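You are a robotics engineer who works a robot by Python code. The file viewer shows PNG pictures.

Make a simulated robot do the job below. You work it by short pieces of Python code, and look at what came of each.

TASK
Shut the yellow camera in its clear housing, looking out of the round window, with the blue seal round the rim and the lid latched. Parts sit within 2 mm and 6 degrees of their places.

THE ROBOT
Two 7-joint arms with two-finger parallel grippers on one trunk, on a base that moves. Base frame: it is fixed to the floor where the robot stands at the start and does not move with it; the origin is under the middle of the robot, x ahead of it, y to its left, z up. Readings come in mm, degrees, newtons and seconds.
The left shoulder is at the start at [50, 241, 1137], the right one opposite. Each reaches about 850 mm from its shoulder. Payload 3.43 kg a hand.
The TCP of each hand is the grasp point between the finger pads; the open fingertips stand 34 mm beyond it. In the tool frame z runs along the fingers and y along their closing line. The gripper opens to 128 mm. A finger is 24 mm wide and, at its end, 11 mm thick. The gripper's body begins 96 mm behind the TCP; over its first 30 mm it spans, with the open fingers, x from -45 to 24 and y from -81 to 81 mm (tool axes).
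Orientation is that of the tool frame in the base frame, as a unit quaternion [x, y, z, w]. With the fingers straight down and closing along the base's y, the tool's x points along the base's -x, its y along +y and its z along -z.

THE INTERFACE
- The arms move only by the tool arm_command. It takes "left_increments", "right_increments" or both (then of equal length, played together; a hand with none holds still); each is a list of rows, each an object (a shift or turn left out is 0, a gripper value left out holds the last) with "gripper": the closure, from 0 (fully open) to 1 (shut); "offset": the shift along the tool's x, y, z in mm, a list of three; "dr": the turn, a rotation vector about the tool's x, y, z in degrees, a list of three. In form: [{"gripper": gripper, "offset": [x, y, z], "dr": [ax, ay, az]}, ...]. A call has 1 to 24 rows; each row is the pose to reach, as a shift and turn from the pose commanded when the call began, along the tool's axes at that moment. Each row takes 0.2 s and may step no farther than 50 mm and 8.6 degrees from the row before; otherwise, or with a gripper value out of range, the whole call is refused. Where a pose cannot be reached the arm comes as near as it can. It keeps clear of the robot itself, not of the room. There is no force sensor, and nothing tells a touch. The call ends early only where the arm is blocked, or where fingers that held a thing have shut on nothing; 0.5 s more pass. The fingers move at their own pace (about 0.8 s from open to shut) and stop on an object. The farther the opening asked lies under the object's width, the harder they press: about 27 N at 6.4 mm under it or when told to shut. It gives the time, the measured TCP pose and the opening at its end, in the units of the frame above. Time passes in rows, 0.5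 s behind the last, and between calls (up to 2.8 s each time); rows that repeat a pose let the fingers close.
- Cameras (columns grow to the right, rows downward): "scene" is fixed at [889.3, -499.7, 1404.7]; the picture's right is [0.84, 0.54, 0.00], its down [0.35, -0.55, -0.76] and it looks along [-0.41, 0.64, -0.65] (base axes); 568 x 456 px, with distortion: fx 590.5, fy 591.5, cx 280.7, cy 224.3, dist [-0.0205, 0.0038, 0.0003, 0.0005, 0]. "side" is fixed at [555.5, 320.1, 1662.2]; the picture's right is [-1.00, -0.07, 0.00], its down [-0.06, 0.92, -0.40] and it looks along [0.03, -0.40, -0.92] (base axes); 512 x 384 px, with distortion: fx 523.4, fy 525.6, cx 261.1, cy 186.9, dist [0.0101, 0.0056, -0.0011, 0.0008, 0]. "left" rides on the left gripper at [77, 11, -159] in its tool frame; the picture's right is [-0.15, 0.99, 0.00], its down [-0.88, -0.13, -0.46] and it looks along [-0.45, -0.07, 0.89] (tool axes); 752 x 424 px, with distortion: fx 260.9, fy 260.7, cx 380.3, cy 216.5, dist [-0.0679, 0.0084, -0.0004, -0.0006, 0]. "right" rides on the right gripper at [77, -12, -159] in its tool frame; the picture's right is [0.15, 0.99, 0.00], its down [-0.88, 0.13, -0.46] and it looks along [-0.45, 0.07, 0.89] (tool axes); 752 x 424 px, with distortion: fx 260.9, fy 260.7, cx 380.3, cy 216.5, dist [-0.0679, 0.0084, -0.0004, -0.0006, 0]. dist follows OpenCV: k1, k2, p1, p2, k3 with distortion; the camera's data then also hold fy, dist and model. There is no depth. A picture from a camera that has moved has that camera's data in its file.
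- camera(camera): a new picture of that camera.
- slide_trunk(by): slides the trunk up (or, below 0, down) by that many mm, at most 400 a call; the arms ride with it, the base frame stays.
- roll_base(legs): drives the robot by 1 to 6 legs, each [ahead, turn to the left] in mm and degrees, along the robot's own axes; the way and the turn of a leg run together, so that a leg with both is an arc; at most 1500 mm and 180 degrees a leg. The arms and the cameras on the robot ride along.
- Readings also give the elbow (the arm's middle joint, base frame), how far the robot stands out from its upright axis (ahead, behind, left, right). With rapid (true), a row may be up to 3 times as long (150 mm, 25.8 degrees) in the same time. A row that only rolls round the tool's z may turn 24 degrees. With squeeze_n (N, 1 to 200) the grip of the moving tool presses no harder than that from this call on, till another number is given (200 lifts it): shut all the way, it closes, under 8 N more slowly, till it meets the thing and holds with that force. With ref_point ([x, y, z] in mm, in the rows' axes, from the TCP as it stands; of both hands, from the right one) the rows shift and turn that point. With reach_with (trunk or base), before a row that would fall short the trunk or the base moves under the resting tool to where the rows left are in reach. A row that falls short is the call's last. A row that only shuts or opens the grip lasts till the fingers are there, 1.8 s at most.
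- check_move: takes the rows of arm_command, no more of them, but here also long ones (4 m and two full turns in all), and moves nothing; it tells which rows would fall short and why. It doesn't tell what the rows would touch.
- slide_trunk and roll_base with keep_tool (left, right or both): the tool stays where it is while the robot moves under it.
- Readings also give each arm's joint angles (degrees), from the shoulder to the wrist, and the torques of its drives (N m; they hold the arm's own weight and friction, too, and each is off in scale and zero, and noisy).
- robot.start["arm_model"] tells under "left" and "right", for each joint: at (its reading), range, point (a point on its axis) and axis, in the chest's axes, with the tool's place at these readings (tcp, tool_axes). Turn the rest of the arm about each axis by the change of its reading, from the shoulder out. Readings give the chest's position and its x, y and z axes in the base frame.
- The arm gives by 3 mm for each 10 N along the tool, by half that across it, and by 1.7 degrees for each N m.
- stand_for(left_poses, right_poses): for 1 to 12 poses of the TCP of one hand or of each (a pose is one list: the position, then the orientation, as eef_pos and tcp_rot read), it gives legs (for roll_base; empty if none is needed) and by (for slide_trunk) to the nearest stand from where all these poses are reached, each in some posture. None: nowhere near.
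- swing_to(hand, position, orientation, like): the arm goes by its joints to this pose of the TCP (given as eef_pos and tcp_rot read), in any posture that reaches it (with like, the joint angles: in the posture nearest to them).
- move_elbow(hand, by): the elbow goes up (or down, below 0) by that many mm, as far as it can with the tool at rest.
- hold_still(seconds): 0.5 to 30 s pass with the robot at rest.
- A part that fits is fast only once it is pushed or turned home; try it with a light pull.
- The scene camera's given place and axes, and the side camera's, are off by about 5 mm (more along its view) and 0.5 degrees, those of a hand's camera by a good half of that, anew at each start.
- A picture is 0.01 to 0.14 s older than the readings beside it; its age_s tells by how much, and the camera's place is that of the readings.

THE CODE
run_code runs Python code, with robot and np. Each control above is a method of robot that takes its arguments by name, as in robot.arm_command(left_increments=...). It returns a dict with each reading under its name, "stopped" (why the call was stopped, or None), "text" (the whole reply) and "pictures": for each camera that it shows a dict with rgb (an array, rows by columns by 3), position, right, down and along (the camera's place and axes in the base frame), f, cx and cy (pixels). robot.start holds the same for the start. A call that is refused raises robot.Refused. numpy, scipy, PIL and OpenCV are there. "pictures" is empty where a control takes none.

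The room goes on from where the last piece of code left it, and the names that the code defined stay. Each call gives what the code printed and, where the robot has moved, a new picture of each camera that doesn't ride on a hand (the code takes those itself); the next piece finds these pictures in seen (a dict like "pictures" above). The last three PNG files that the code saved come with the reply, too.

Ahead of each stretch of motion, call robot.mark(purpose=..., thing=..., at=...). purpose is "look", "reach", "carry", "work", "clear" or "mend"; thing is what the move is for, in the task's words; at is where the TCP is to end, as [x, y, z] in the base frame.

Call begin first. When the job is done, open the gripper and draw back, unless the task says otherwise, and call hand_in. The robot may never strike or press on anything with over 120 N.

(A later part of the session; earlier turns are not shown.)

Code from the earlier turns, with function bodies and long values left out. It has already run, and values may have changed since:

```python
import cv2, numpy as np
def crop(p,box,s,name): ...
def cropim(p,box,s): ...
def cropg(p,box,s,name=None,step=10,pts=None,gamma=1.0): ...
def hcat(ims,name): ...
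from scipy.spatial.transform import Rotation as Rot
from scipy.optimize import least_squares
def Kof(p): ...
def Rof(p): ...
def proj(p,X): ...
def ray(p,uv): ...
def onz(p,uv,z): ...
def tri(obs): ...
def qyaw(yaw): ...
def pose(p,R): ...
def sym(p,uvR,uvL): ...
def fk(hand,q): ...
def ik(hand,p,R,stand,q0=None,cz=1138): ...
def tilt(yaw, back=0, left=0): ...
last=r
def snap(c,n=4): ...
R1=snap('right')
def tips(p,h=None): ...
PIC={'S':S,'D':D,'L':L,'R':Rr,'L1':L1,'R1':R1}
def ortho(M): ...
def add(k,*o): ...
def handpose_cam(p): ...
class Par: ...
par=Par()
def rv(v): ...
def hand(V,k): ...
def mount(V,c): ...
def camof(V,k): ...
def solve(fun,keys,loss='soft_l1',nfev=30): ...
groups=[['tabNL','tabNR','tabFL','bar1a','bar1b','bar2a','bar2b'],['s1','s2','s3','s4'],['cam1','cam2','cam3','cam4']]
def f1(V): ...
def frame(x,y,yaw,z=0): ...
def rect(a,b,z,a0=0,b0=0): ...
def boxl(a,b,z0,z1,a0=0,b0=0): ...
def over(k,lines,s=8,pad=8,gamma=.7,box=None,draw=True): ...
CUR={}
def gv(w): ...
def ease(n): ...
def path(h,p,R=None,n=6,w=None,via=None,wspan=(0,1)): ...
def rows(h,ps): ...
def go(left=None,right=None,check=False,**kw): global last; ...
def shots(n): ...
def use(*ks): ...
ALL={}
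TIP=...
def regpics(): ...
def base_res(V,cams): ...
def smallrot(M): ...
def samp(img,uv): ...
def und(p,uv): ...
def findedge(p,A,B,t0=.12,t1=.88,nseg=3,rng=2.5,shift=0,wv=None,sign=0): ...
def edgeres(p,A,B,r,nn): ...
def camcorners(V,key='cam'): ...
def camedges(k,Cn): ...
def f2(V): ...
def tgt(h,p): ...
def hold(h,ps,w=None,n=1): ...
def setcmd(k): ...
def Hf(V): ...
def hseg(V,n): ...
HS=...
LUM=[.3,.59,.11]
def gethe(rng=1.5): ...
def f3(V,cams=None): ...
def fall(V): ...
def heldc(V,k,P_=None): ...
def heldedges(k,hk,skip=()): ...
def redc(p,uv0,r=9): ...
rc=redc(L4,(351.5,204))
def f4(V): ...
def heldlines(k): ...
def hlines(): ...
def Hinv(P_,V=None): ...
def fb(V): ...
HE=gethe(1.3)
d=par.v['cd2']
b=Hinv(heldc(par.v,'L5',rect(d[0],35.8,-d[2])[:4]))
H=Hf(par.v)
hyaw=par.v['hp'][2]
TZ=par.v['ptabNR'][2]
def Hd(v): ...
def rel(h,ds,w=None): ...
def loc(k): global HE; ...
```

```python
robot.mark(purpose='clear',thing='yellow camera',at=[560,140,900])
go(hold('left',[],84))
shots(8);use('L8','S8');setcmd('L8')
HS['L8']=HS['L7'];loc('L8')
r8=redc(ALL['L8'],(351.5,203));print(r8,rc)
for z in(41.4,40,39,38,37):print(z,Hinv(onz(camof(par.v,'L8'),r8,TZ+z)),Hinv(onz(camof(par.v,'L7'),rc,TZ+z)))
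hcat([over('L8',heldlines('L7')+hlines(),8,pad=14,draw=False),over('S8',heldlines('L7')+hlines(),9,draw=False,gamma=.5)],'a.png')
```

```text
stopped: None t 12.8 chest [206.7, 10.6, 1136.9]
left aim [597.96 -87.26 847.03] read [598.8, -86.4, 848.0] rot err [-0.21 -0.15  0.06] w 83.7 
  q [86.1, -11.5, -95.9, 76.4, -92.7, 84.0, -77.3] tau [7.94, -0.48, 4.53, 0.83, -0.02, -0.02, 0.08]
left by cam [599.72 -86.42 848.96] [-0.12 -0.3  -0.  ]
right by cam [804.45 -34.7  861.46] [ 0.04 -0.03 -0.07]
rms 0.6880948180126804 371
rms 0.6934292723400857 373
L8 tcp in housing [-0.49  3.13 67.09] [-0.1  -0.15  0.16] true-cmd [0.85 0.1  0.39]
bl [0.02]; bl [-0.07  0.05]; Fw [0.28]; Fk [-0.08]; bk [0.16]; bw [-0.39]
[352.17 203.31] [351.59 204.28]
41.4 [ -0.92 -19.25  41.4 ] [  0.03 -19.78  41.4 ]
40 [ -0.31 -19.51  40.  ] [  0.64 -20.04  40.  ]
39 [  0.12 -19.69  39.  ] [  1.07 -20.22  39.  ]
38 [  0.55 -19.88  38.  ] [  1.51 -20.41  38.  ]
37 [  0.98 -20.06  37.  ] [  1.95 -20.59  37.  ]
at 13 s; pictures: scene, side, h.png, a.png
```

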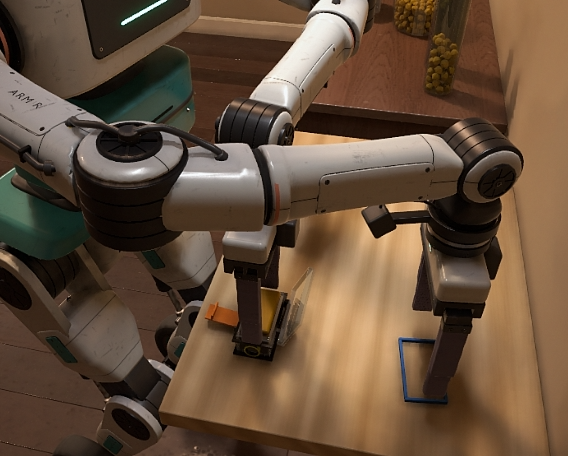

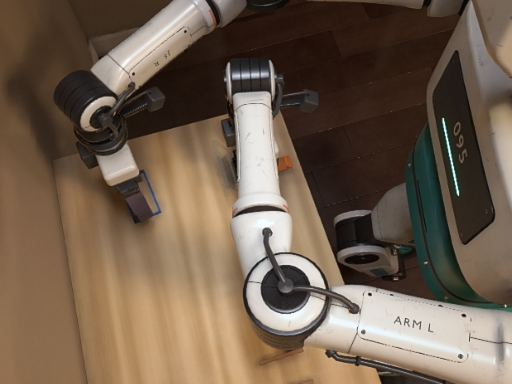

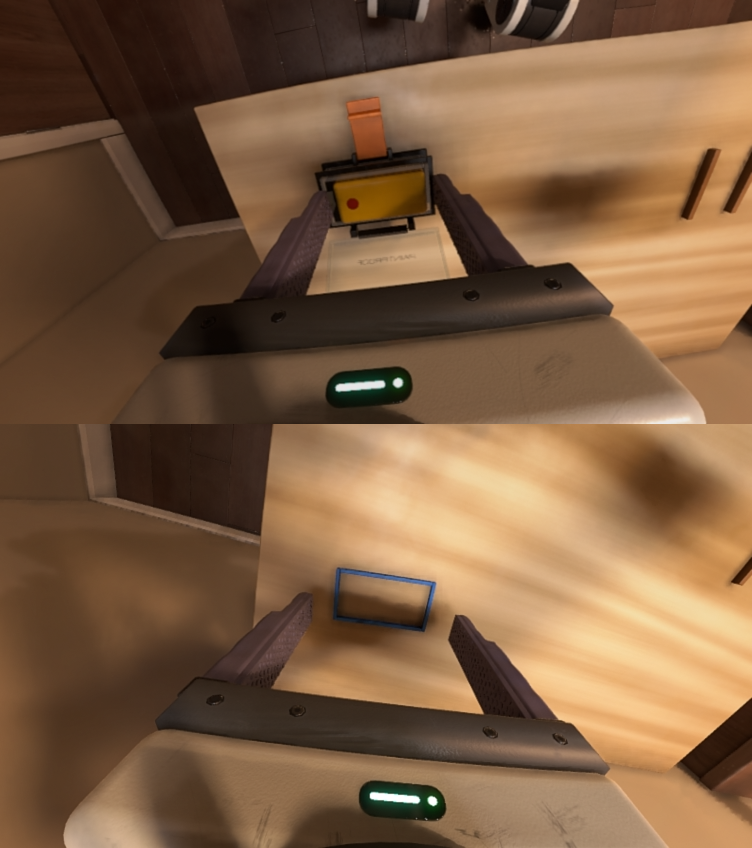

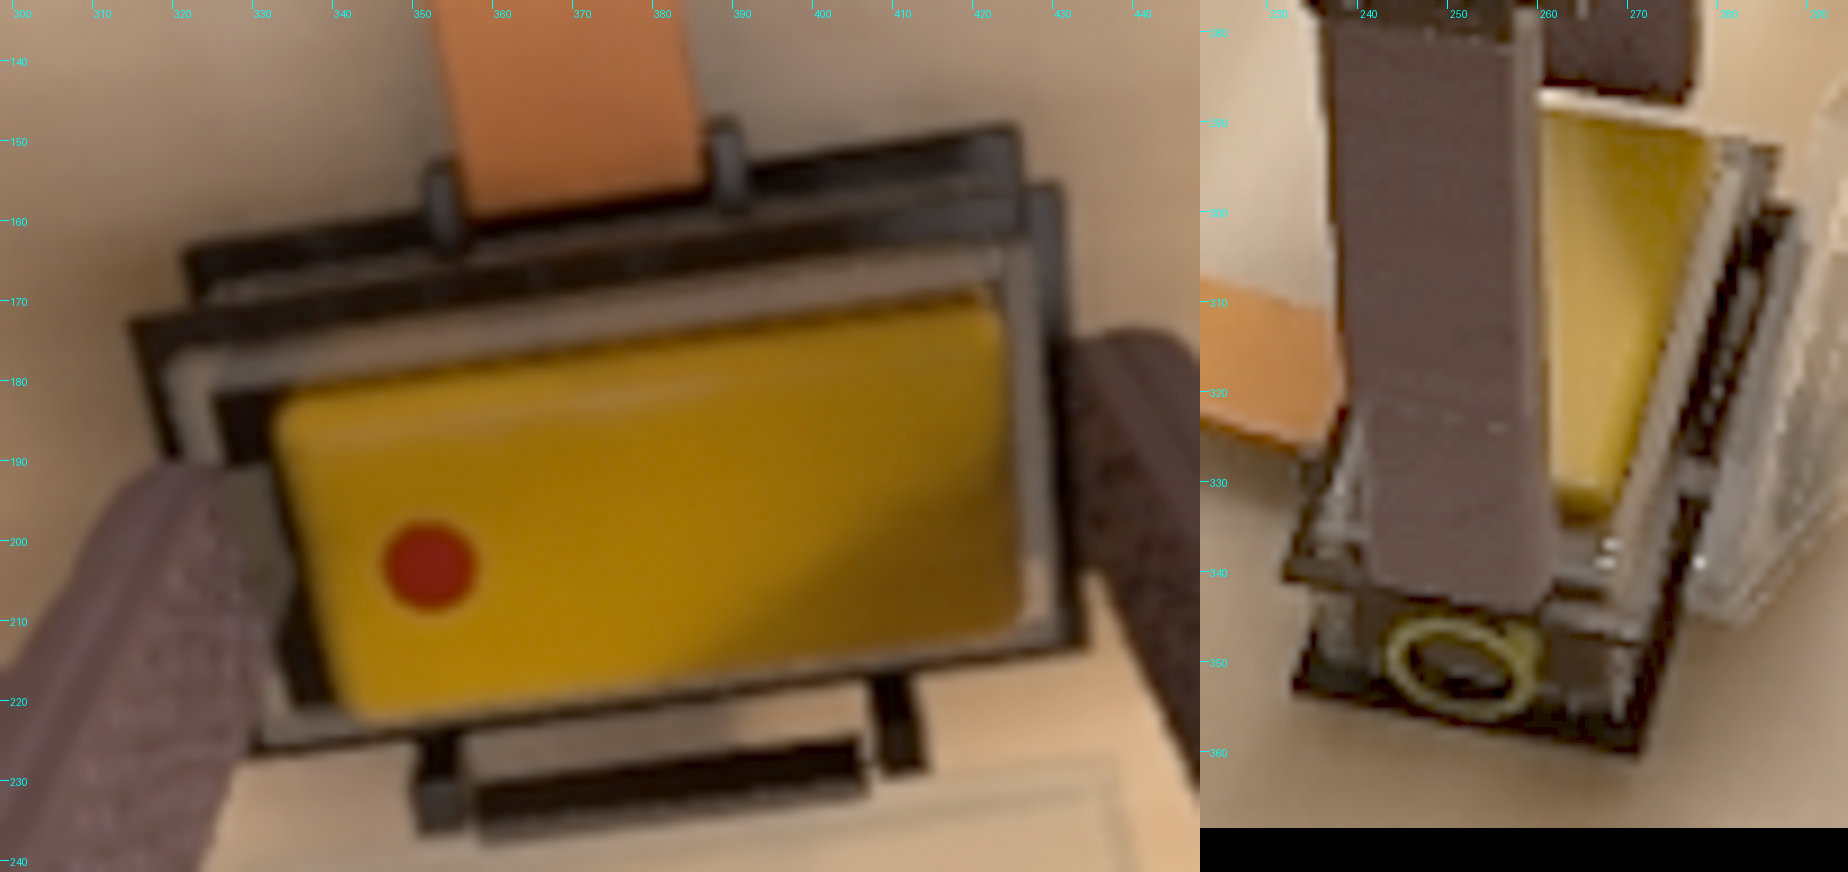

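```python
for k in ['lid_top_back','lid_top_win','hinge_back','lpiv_back','latch_tip_win','latch_tip_back','hook_win','hook_back']:print(k,Hinv(par.v['p'+k]))
def enh(p,box,s,lo=None,hi=None):
    q=dict(p);a=p['rgb'].astype(float);g=a@LUM;sub=g[box[1]:box[3],box[0]:box[2]]
    lo=np.percentile(sub,30) if lo is None else lo;hi=np.percentile(sub,99.5) if hi is None else hi
    q['rgb']=np.repeat((np.clip((g-lo)/(hi-lo),0,1)*255).astype(np.uint8)[...,None],3,2);return cropg(q,box,s)
hcat([enh(ALL['L8'],(315,205,465,300),7,130,200),cropg(ALL['L8'],(335,90,405,170),8,gamma=.7)],'a.png')
hcat([enh(ALL['S1'],(265,260,325,355),10,70,220),enh(ALL['L3'],(85,225,185,345),8,60,170)],'b.png')
hcat([enh(ALL['L5'],(320,205,455,285),7,130,200),enh(R1,(355,130,440,180),9,100,210)],'c.png')
```

```text
lid_top_back [60.73 45.84 82.88]
lid_top_win [ 61.18 -45.99  81.85]
hinge_back [32.64 28.09 35.61]
lpiv_back [-32.76  16.35  11.99]
latch_tip_win [-73.26 -12.34  19.13]
latch_tip_back [-73.17  12.57  18.82]
hook_win [-62.44 -11.84  26.81]
hook_back [-62.7   12.48  26.23]
Traceback (most recent call last):
  File "code29", line 8, in <module>
    hcat([enh(ALL['S1'],(265,260,325,355),10,70,220),enh(ALL['L3'],(85,225,185,345),8,60,170)],'b.png')
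              ~~~^^^^^^
KeyError: 'S1'
at 13 s; pictures: a.png
```

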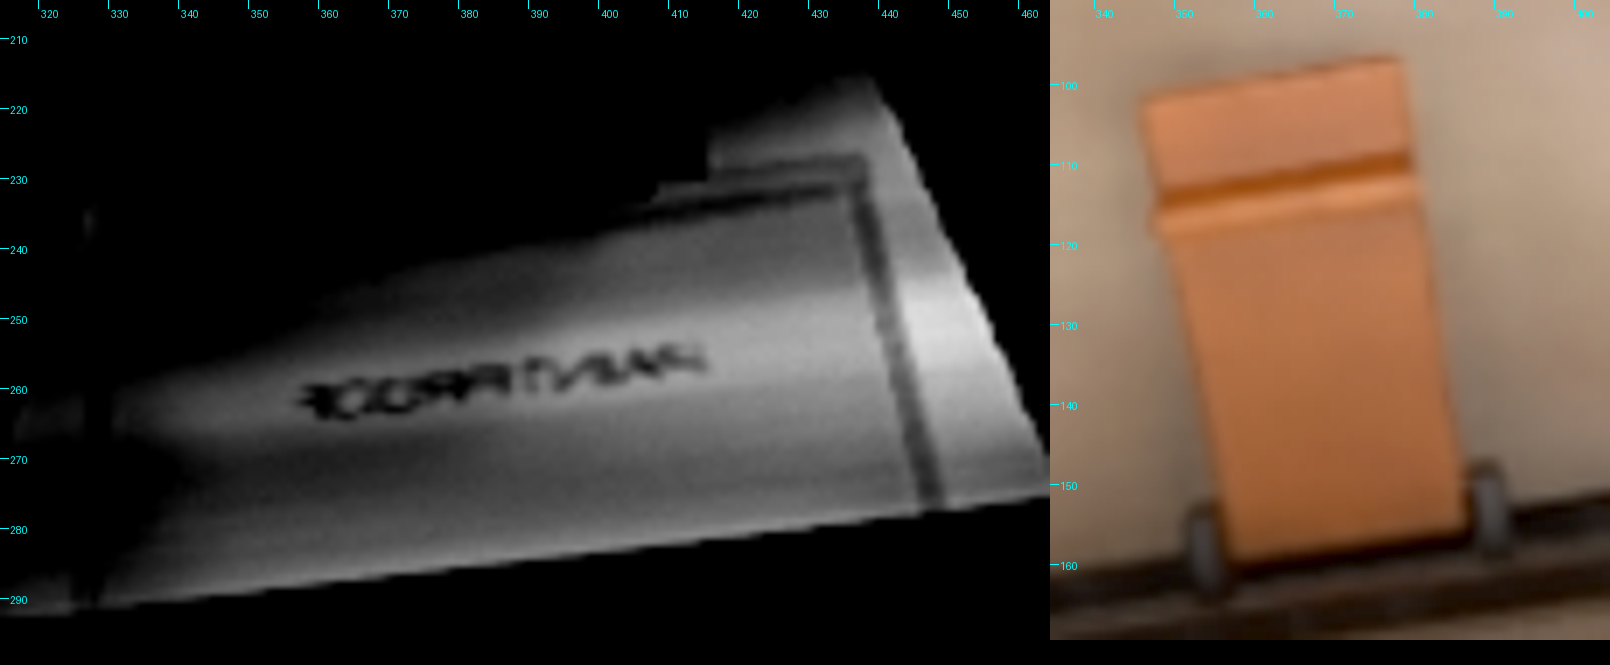

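```python
def lidP(P_,ang,hg=(31.5,33.5)):
    P_=np.array(P_,float);t=np.radians(ang);a=P_[...,0]-hg[0];z=P_[...,2]-hg[1]
    return np.stack([hg[0]+a*np.cos(t)+z*np.sin(t),P_[...,1],hg[1]-a*np.sin(t)+z*np.cos(t)],-1)
def lidlines(ang,hg=(31.5,33.5),z0=32,z1=42):return [H(lidP(l,ang,hg)) for l in boxl(25.7,46.6,z0,z1)]+[H([[hg[0],-28,hg[1]],[hg[0],28,hg[1]]])]
ls=lidlines(111)
hcat([over('S1',ls,9,gamma=1.2),over('S1',ls,9,gamma=1.2,draw=False),over('L3',ls,6,gamma=1),over('L3',ls,6,gamma=1,draw=False)],'a.png')
hcat([over('L5',ls,7,gamma=1.2),over('L5',ls,7,gamma=1.2,draw=False)],'b.png')
hcat([over('R1',ls,8,gamma=1.2),over('D',ls,9,gamma=1.2),over('L1',ls,8,gamma=1.2)],'c.png')
```

```text
at 13 s; pictures: b.png, c.png
```

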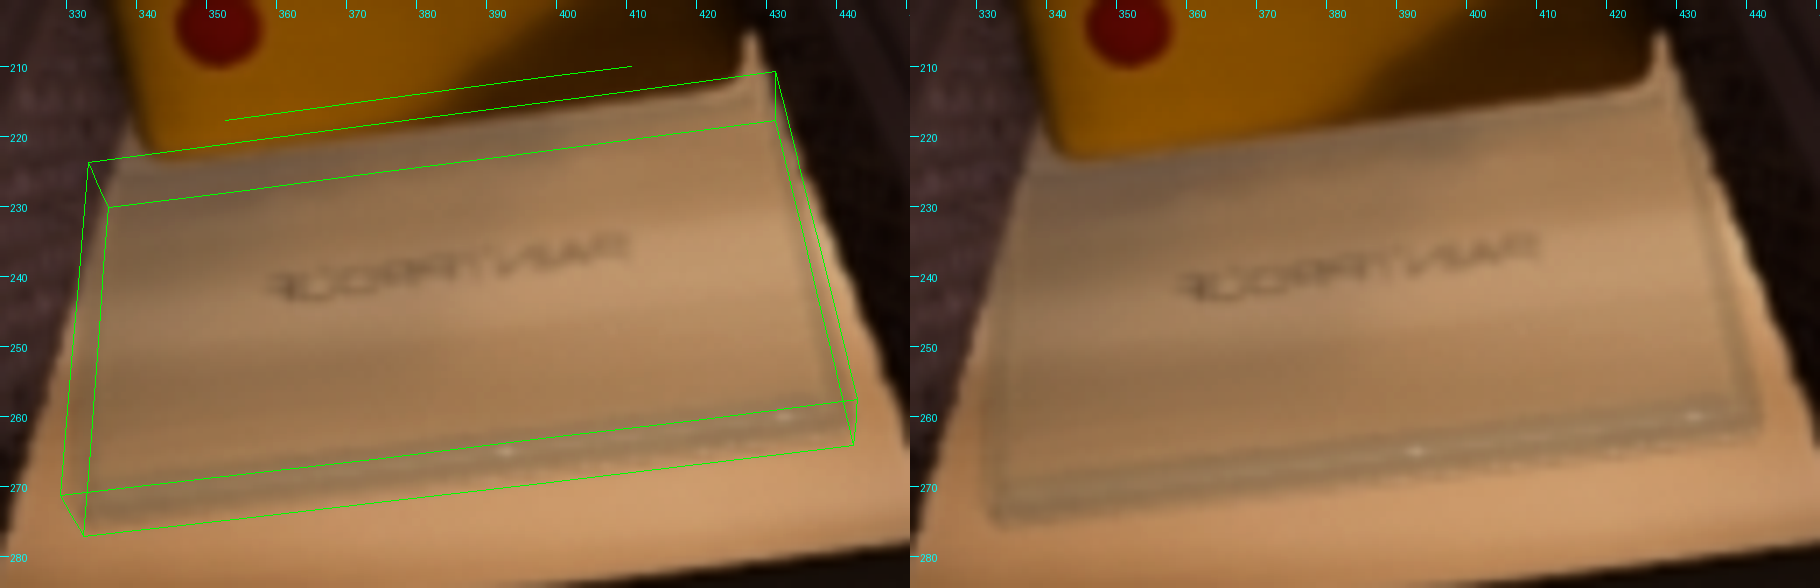

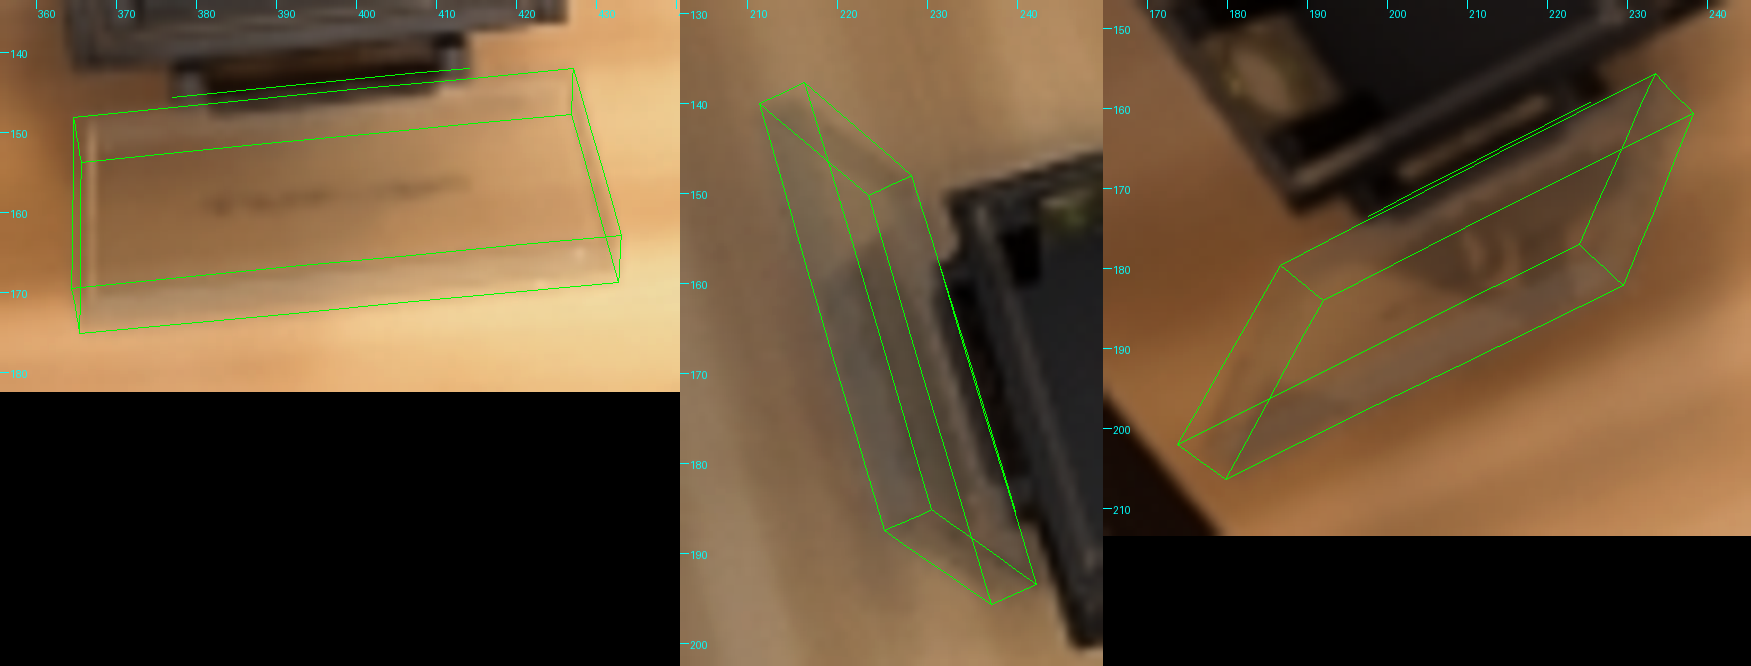

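View /workdir/runs/start0/a.png

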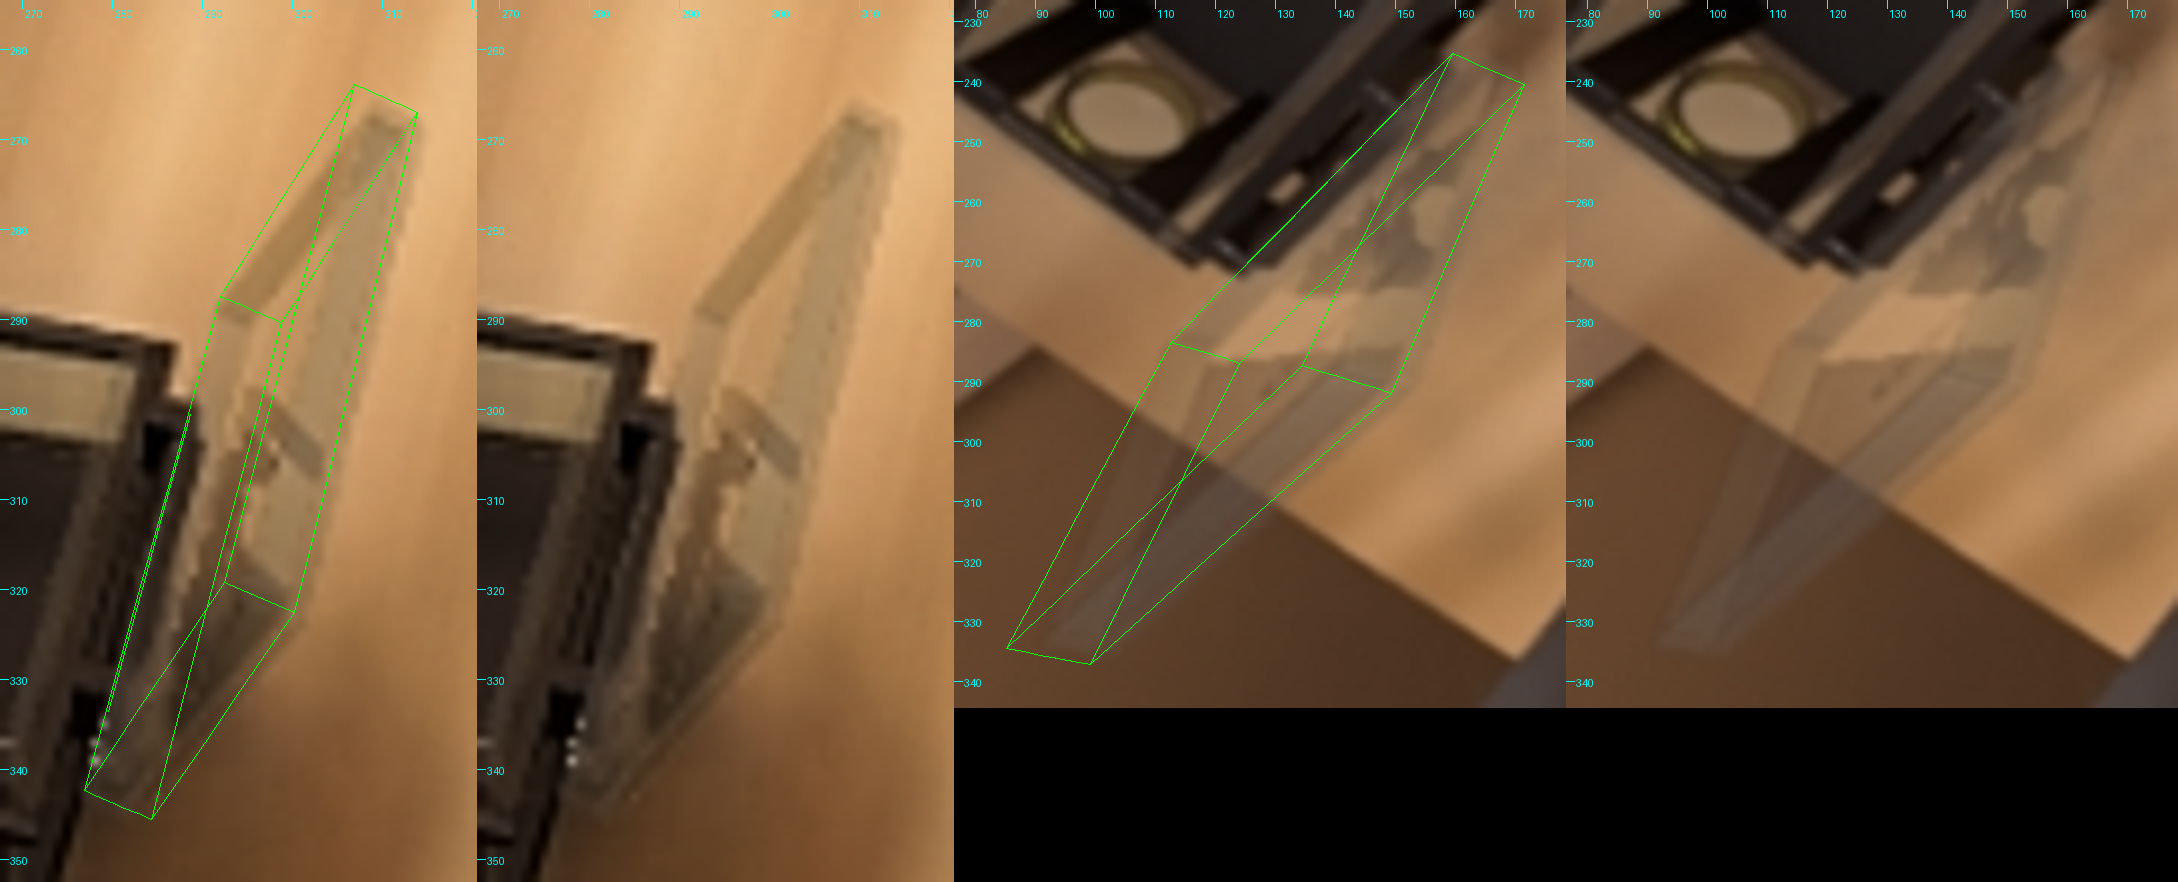

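```python
CAM={k:camof(par.v,k) for k in PIC}
def fitsec(obs,names,b0):
    def f(x):
        return np.concatenate([proj(CAM[k],H([x[1+2*names.index(n)],s*x[0],x[2+2*names.index(n)]]))[0]-uv for k,n,s,uv in obs])
    s=least_squares(f,[b0]+[0,40]*len(names),loss='soft_l1');print('half',s.x[0],dict(zip(names,s.x[1:].reshape(-1,2).round(1).tolist())),np.abs(s.fun).max());return s.x
lo=[('S1','ti',1,(308.7,266.3)),('S1','to',1,(314.3,268.7)),('S1','to',-1,(301.5,323.5)),('S1','bi',1,(291.7,288.3)),('S1','bo',-1,(281.8,345.5)),
('L3','ti',-1,(91.5,333.5)),('L3','to',-1,(102.5,335.7)),('L3','to',1,(151,291)),('L3','bi',-1,(110.5,285)),('L5','to',1,(442.5,262)),('L5','ti',1,(442,256.8)),('L5','to',-1,(331.8,276)),('L8','bi',1,(438.3,226)),
('R1','bi',1,(426.7,142)),('R1','to',1,(432.3,167.5)),('R1','to',-1,(365.5,174.8)),('L3','bo',1,(167,240))]
fitsec(lo,['ti','to','bi','bo'],46)
fitsec([('L8','tip',-1,(345.5,101.5)),('L8','tip',1,(378.5,96.3)),('L4','tip',-1,(267.7,113)),('L4','tip',1,(293.2,108.7)),('L2','tip',-1,(78.3,165)),('S','tip',-1,(204.3,317.5)),('S','tip',1,(209.3,303.7)),
('L8','root',-1,(357,160)),('L8','root',1,(386,155.7)),('L4','root',-1,(284.2,159.3)),('L4','root',1,(307.5,155.3)),('R','root',-1,(391.3,232.8)),('R','root',1,(403.5,230.8))],['tip','root'],12.5)
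for uv in[(205,318.5),(220,322.3),(235,326.5)]:
    d_=ray(CAM['S'],uv);o=Hinv(CAM['S']['position']);dd=Hinv(CAM['S']['position']+d_)-o;print('latch under',o+dd*(-12.5-o[1])/dd[1])
ST=(206.8,10.5,5.95)
def tippose(a,b,z,R):return H([a,b,z])-R.apply([0,0,34])
ql=last['left_joint angles'];qr=last['right_joint angles']
for bk in(0,6,10,15):
  for cz in(1137,1200):
    R=tilt(hyaw,bk);print('right',bk,cz,*ik('right',tippose(-90,0,3,R),R,ST,qr,cz),'|',*ik('right',tippose(-43,0,42,R),R,ST,qr,cz)[:2])
for lf in(45,55):
    R=tilt(hyaw,-8,lf);print('left',lf,*ik('left',tippose(80,12,75,R),R,ST,ql),'|',*ik('left',tippose(-8,12,50,R),R,ST,ql),'|',*ik('left',tippose(60,150,110,R),R,ST,ql)[:2])
```

```text
half 46.60116529245174 {'ti': [52.9, 84.0], 'to': [60.2, 81.8], 'bi': [31.2, 40.5], 'bo': [38.6, 37.9]} 1.5095757043523577
half 12.347790739755295 {'tip': [-73.3, 19.0], 'root': [-26.9, 12.9]} 0.8846362928432541
latch under [-72.   -12.5   17.62]
latch under [-51.66 -12.5   15.25]
latch under [-31.45 -12.5   12.07]
right 0 1137 [  75.   49.  -95.  135. -108.   86. -107.] 0.0 [ 262. -461.  -57.] [ 294. -163.  -84.] | [  83.   45.  -92.  127.  -98.   88. -112.] 0.0
right 0 1200 [  67.   47.  -98.  130. -119.   81. -109.] 0.0 [ 255. -456.  -92.] [ 294. -163. -147.] | [  74.   44.  -95.  124. -108.   83. -113.] 0.0
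right 6 1137 [  72.   51.  -94.  141. -117.   86. -104.] 0.0 [ 250. -470.  -66.] [ 267. -170.  -85.] | [  80.   47.  -90.  133. -106.   87. -108.] 0.0
right 6 1200 [  63.   50.  -97.  135. -129.   81. -106.] 0.0 [ 239. -466. -101.] [ 267. -170. -148.] | [  71.   47.  -94.  130. -117.   83. -109.] 0.0
right 10 1137 [  27.   40.  -49.  141. -135.  112. -123.] 12.1 [ 174. -430. -214.] [ 262. -170.  -91.] | [  78.   49.  -89.  137. -111.   87. -106.] 0.0
right 10 1200 [  60.   52.  -97.  138. -136.   81. -104.] 0.0 [ 229. -472. -107.] [ 248. -175. -151.] | [  69.   48.  -93.  133. -123.   83. -107.] 0.0
right 15 1137 [  21.   37.  -45.  141. -143.  112. -129.] 28.4 [ 154. -418. -234.] [ 258. -169. -100.] | [  71.   50.  -84.  141. -119.   90. -105.] 1.7
right 15 1200 [  56.   53.  -98.  141. -145.   81. -102.] 0.0 [ 215. -478. -115.] [ 226. -180. -156.] | [  65.   50.  -93.  137. -132.   83. -105.] 0.0
left 45 [ 70.  26. -82.  99. -96.  47. -95.] 0.0 [320. 361. -97.] [434.  82. -94.] | [  65.   26.  -87.  113. -116.   46.  -75.] 0.0 [ 312.  359. -119.] [ 349.   60. -119.] | [  71.   53.  -80.  121.  -86.   48. -102.] 0.0
left 55 [  63.   31.  -80.  102.  -97.   36. -101.] 0.0 [ 297.  384. -122.] [ 422.  110. -129.] | [  56.   31.  -84.  116. -123.   36.  -78.] 0.0 [ 280.  384. -152.] [ 336.   89. -154.] | [  64.   59.  -78.  122.  -81.   37. -113.] 0.0
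at 13 s; pictures: none, as the robot has not moved
```

```python
sc=np.mean([par.v['ps%d'%i] for i in range(1,5)],0);print(sc)
par.add('sp',[sc[0],sc[1],28.5]);par.add('sd',[25.6,46.6,3.8,4],[1,1,1,1])
def sloc(V,n):
    a,b,w_,h_=V['sd'];a,b,z={'O':(a,b,h_),'o':(a,b,0),'I':(a-w_,b-w_,h_),'i':(a-w_,b-w_,0)}[n[0]]
    return np.array({'l':[[-a,-b,z],[-a,b,z]],'h':[[a,-b,z],[a,b,z]],'w':[[-a,-b,z],[a,-b,z]],'k':[[-a,b,z],[a,b,z]]}[n[1]])
def sseg(V,n):return frame(*V['sp'],V['ptabNR'][2])(sloc(V,n))
def sealedges(k,seg,only=None,rng=1.6,wv=LUM,tr=None):
    p=camof(par.v,k);o=[];c=proj(p,(seg(par.v,'Ol')+seg(par.v,'Oh')).mean(0)/2)[0]
    for sd_ in 'lhwk':
        for pair,sg in[('Oo',1),('Ii',-1)]:
            if only and pair[0]+sd_ not in only:continue
            uv=proj(p,seg(par.v,pair[0]+sd_));d_=uv[1]-uv[0];nn=np.array([d_[1],-d_[0]]);out=np.sign(nn@(uv.mean(0)-c))
            n=max([q+sd_ for q in pair],key=lambda n:sg*out*nn@proj(p,seg(par.v,n)).mean(0))
            e=findedge(p,*seg(par.v,n),*((tr or {}).get(pair[0]+sd_,(.12,.88,3))),rng=rng,wv=wv,sign=sg*out)
            if len(e):o.append((k,n,e,und(p,e)))
    return o
SE=sum([sealedges(k,sseg) for k in['S1','D','R1','R2']],[])
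def f5(V):
    cams={k:camof(V,k) for k in set(e[0] for e in SE)}
    return [edgeres(cams[k],*sseg(V,n),0,nn)/(.15 if k=='R2' else .3) for k,n,e,nn in SE]
solve(f5,['sp','sd']);print(par.v['sp'],par.v['sd'],par.sd)
print('; '.join('%s %s %s'%(e[0],e[1],r_*.25) for e,r_ in zip(SE,f5(par.v))))
t,Rh=hand(par.v,'R2');print(t,CUR['right'][0],(Rot.from_matrix(Rh)*CUR['right'][1].inv()).as_rotvec(degrees=True))
RL=tilt(hyaw,-8,50)
p0=CUR['left'][0]
pl=path('left',tippose(60,135,115,RL),RL,10,0,via=[p0+[0,0,70],p0+Hd([0,110,70])],wspan=(.15,.9))
for p,R,w in pl:print(Hinv(p+R.apply([0,0,34])),Hinv(p+R.apply([-12,w/2+11,34])),w)
```

```text
[804.54 -34.59 783.68]
rms 0.8532367912496978 96
[804.71 -34.26  28.57] [25.77 46.72  4.17  2.36] {'sp': array([0.05, 0.05, 0.11]), 'sd': array([0.07, 0.08, 0.09, 0.26])}
S1 ol [ 0.12 -0.02  0.06]; S1 Il [-0.17 -0.04  0.  ]; S1 Oh [-0.24 -0.24 -0.2 ]; S1 ih [-0.18 -0.08 -0.12]; S1 ow [-0.46 -0.47 -0.48]; S1 Iw [ 0.05 -0.08  0.08]; S1 Ok [0.29 0.11]; S1 ik [-0.18 -0.26 -0.29]; D ol [-0.12 -0.11 -0.06]; D Il [0.05 0.12 0.14]; D Oh [0.02 0.08 0.04]; D ih [-0.2  -0.15 -0.04]; D Ow [ 0.51  0.57 -0.11]; D iw [-0.11 -0.16 -0.11]; D ok [-0.15 -0.04 -0.1 ]; D Ik [-0.09 -0.24  0.74]; R1 ol [-0.06  0.03  0.06]; R1 Il [0.52 0.42 0.17]; R1 Oh [0.3  0.27 0.05]; R1 ih [-0.1  -0.07  0.03]; R1 Ow [-0.07 -0.01 -0.03]; R1 iw [-0.13 -0.14 -0.12]; R1 Ok [-0.28 -0.28 -0.26]; R1 ik [-0.18 -0.15 -0.16]; R2 ol [ 0.08 -0.03 -0.07]; R2 Il [ 0.   -0.13 -0.03]; R2 Oh [-0.06 -0.1 ]; R2 ih [0.04 0.17 0.43]; R2 Ow [0.12]; R2 iw [ 0.21  0.09 -0.02]; R2 Ok [-0.18 -0.04  0.09]; R2 ik [0.2  0.31 0.12]
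[803.49 -34.92 860.93] [803.5  -34.76 862.  ] [-0.05  0.03 -0.2 ]
[-1.53  2.73 43.07] [10.19 55.74 40.7 ] 84.0
[-1.69  6.06 59.6 ] [ 9.73 58.81 53.27] 84.0
[-0.97 17.84 76.96] [10.09 64.83 66.59] 73.7856
[ 1.77 37.01 90.37] [12.49 76.   76.96] 59.7632
[ 7.3  59.53 99.43] [17.78 90.   84.54] 44.800000000000004
[ 15.89  82.19 105.37] [ 26.29 104.43  90.77] 29.836799999999997
[ 27.24 102.52 109.3 ] [ 37.76 117.57  96.47] 15.814400000000006
[ 40.09 118.6  111.99] [ 50.86 128.02 101.79] 3.6735999999999933
[ 52.03 129.4  113.88] [ 62.82 136.87 104.25] 0.0
[ 60. 135. 115.] [ 70.71 142.07 104.99] 0.0
at 13 s; pictures: none, as the robot has not moved
```

```python
offR=hand(par.v,'R2')[0]-CUR['right'][0]
tp=np.array([804.65,-34.35,814.6])-offR
pr=hold('right',[],None,4)+path('right',tp,qyaw(28.72),6,103)
go(pl,pr,check=True)
robot.mark(purpose='reach',thing='blue seal',at=[804.6,-34.3,814.6])
go(pl,pr)
shots(9);use('R9','S9','L9');setcmd('R9');setcmd('L9')
def slines():return [sseg(par.v,a+b) for a in 'OI' for b in 'lhwk']
hcat([over('R9',slines(),7,pad=20),over('S9',slines(),9,draw=False,gamma=.6)],'a.png')
```

```text
every row is in reach
stopped: None t 15.8 chest [206.8, 10.5, 1136.9]
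left aim [603.54  82.99 916.98] read [604.6, 82.4, 916.7] rot err [-0.05 -0.23 -0.23] w 22.4 
  q [67.9, 53.2, -78.5, 120.8, -86.3, 43.1, -103.8] tau [6.51, 1.51, 4.77, 2.09, 0.19, -0.57, 0.05]
right aim [804.66 -34.18 815.67] read [805.1, -35.0, 815.8] rot err [-0.03  0.11 -0.01] w 101.9 
  q [81.8, 12.4, -91.8, 53.2, -94.3, 82.5, -161.7] tau [16.34, -1.47, 5.45, 0.28, 0.0, 0.0, -0.01]
left by cam [606.13  82.75 918.64] [ 0.36 -0.15 -0.08]
right by cam [804.49 -34.37 815.89] [0.02 0.12 0.27]
at 16 s; pictures: scene, side, h.png, a.png
```

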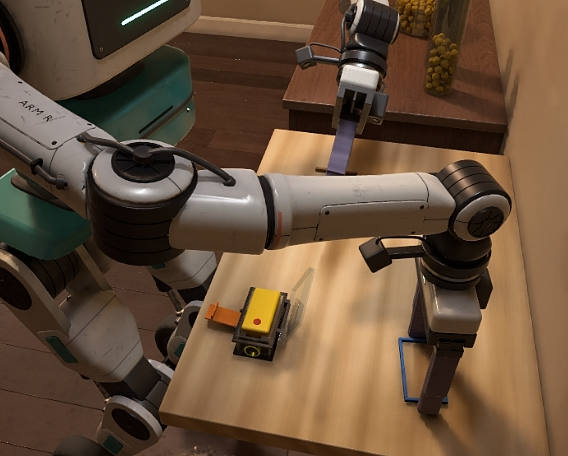

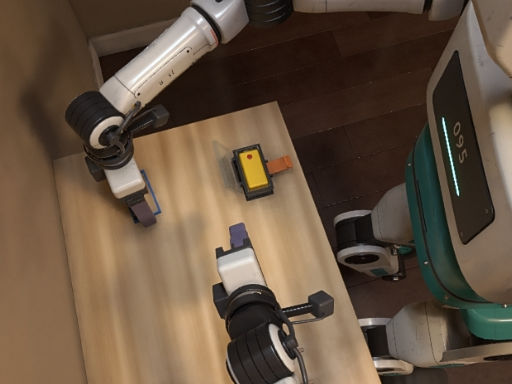

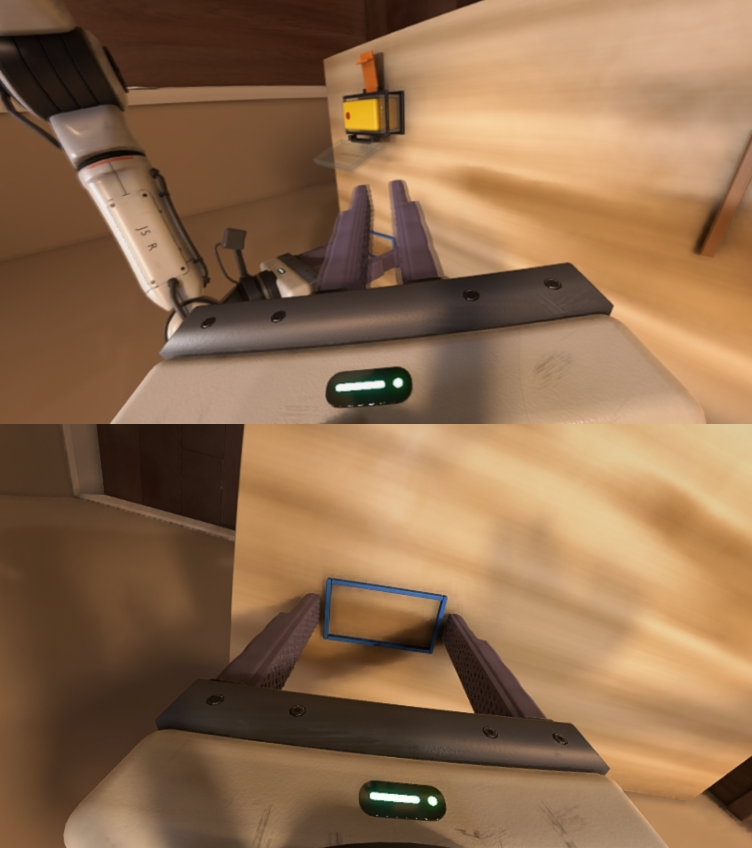

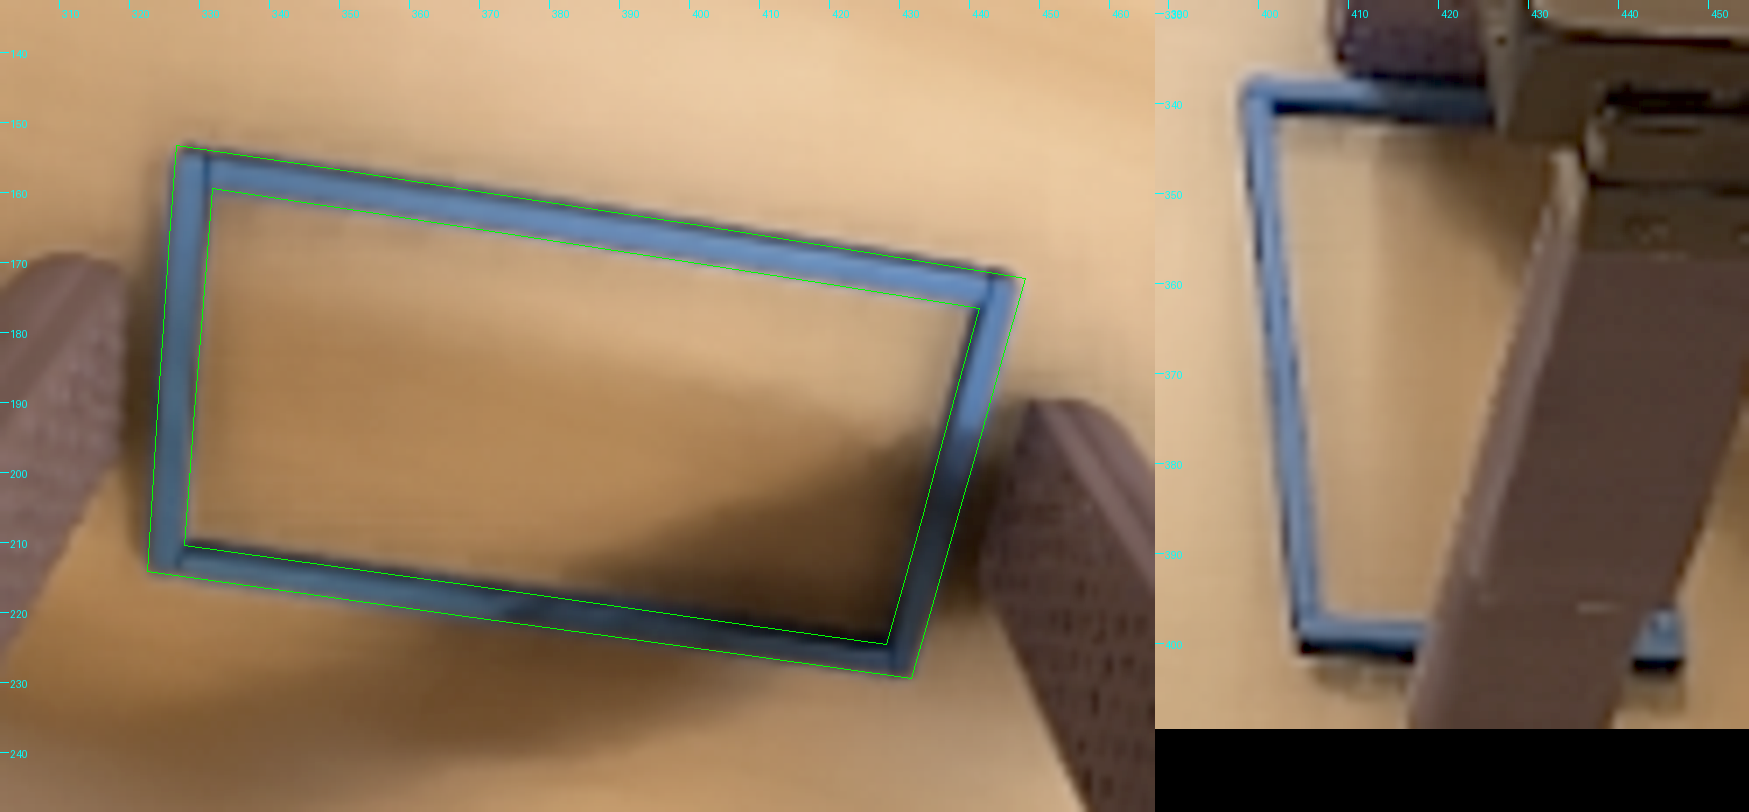

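```python
SE=sum([sealedges(k,sseg) for k in['S1','D','R1']],[])+sealedges('R2',sseg,tr={'Oh':(.1,.5,2),'Ih':(.1,.5,2),'Ok':(.1,.45,2),'Ik':(.1,.45,2)})+sealedges('R9',sseg,tr={'Oh':(.05,.25,1),'Ih':(.05,.4,2),'Ok':(.05,.3,2),'Ik':(.05,.3,2),'Ow':(.05,.3,2)})
def f5(V):
    cams={k:camof(V,k) for k in set(e[0] for e in SE)}
    return [edgeres(cams[k],*sseg(V,n),0,nn)/(.18 if k in('R2','R9') else .4) for k,n,e,nn in SE]
for k in['L6','L7']:HS.pop(k,None)
HE=gethe(1.3)
keys=['sp','sd','hR2','hR9','hR1','hR','cr','mright','ptabNR','mscene','mside','wR9']+['p'+k for g in groups[:2] for k in g if k!='tabNR']
TIP+=[('R9','R9',1,1,(448.3,189.3)),('R9','R9',1,-1,(441.3,214.3)),('R9','R9',-1,1,(319.7,170.5))]
solve(lambda V:f5(V)+fall(V),keys,nfev=5)
for k in keys[:11]:print(k,par.v[k],par.sd[k])
print('; '.join('%s %s %s'%(e[0],e[1],r_*.18) for e,r_ in zip(SE,f5(par.v)) if e[0] in('R2','R9')))
t,Rh=hand(par.v,'R9');print(t,CUR['right'][0],(Rot.from_matrix(Rh)*CUR['right'][1].inv()).as_rotvec(degrees=True))
print('seal bottom in tool',(frame(*par.v['sp'],par.v['ptabNR'][2])(rect(25.7,46.7,0)[:4])-t)@Rh)
hcat([cropg(ALL['R9'],(410,170,470,235),12,gamma=.5),cropg(ALL['S9'],(400,385,460,435),12,gamma=.7)],'a.png')
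```

```text
rms 0.6992474038894272 832
sp [804.9  -34.5   28.51] [0.17 0.18 0.13]
sd [25.79 46.72  4.14  2.42] [0.09 0.12 0.12 0.4 ]
hR2 [ 0.89 -0.07 -0.02  0.04  0.09  0.08] [0.22 0.21 0.31 0.08 0.08 0.06]
hR9 [-0.21 -0.03  0.21  0.05 -0.04  0.22] [0.21 0.2  0.33 0.08 0.08 0.09]
hR1 [-0.84  0.45  0.79  0.01 -0.02 -0.08] [0.26 0.26 0.28 0.07 0.07 0.06]
hR [ 0.4  -0.37  0.46 -0.01 -0.    0.07] [0.4  0.31 0.34 0.07 0.08 0.07]
cr [ 0.14 -0.25 -0.52  0.02  0.03  0.05] [0.31 0.32 0.37 0.08 0.08 0.08]
mright [-1.78 -0.68 -1.63  0.16 -0.05  0.28] [0.31 0.34 0.27 0.08 0.07 0.06]
ptabNR [ 565.47 -254.46  780.33] [0.19 0.23 0.05]
mscene [ 0.15  5.71  3.51 -0.08 -0.24  0.21] [0.91 0.9  0.49 0.06 0.06 0.03]
mside [ 0.92 -3.03 -0.54 -0.18  0.18 -0.18] [2.16 2.56 1.07 0.15 0.13 0.06]
R2 ol [0.05 0.01 0.01]; R2 Il [-0.01 -0.06  0.01]; R2 Oh [-0.03 -0.08]; R2 ih [-0.    0.11]; R2 Ow [0.]; R2 iw [ 0.07  0.01 -0.03]; R2 Ok [-0.12  0.01]; R2 ik [0.12 0.15]; R9 ol [-0.08  0.01 -0.04]; R9 Il [ 0.07  0.01 -0.07]; R9 Oh [-0.14]; R9 ih [0.13 0.12]; R9 Ow [-0.22]; R9 iw [0.04 0.04 0.1 ]; R9 Ok [-0.03 -0.14]; R9 ik [0.07 0.05]
[804.63 -34.29 815.51] [804.66 -34.18 815.67] [-0.01  0.06  0.01]
seal bottom in tool [[ 25.7  -46.93  35.19]
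 [-25.7  -47.12  35.14]
 [-26.05  46.28  35.17]
 [ 25.35  46.47  35.22]]
at 16 s; pictures: a.png
```

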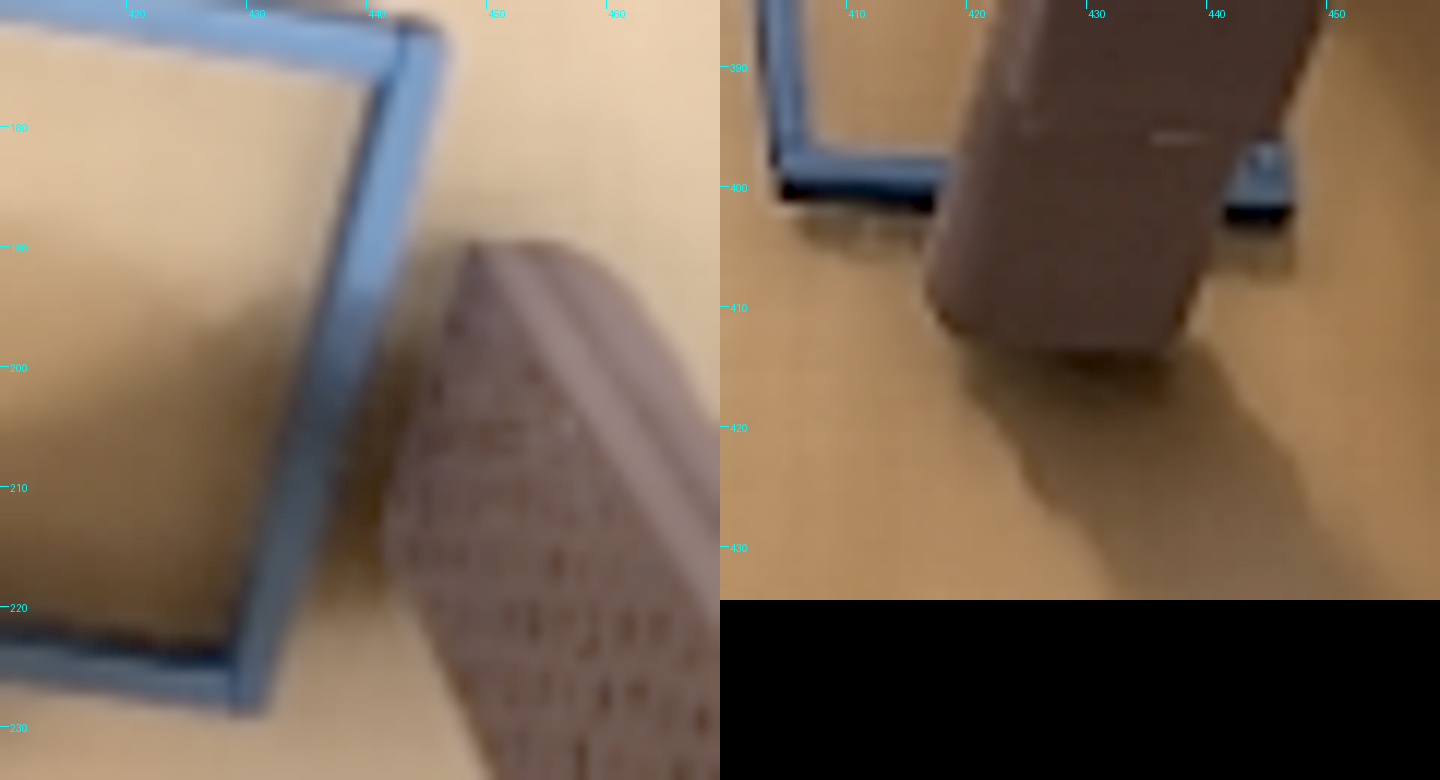

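```python
pr=[(CUR['right'][0]+[0.25,-0.2,-1.0],CUR['right'][1],None)]
go(None,hold('right',pr,0),squeeze_n=10)
shots(10);use('R10');setcmd('R10')
hcat([over('R10',slines(),9,pad=20,draw=False,gamma=.5)],'a.png')
```

```text
stopped: None t 18.2 chest [206.8, 10.5, 1136.9]
right aim [804.91 -34.38 814.67] read [803.9, -35.5, 814.9] rot err [-0.03  0.11 -0.01] w 92.7 
  q [81.7, 12.3, -91.9, 53.1, -94.3, 82.4, -161.8] tau [16.34, -0.98, 5.37, 0.56, 0.05, -0.06, -0.1]
left by cam [604.71  82.74 917.42] [ 0.14 -0.09  0.03]
right by cam [805.04 -35.34 814.39] [0.02 0.12 0.2 ]
at 18 s; pictures: scene, side, h.png, a.png
```

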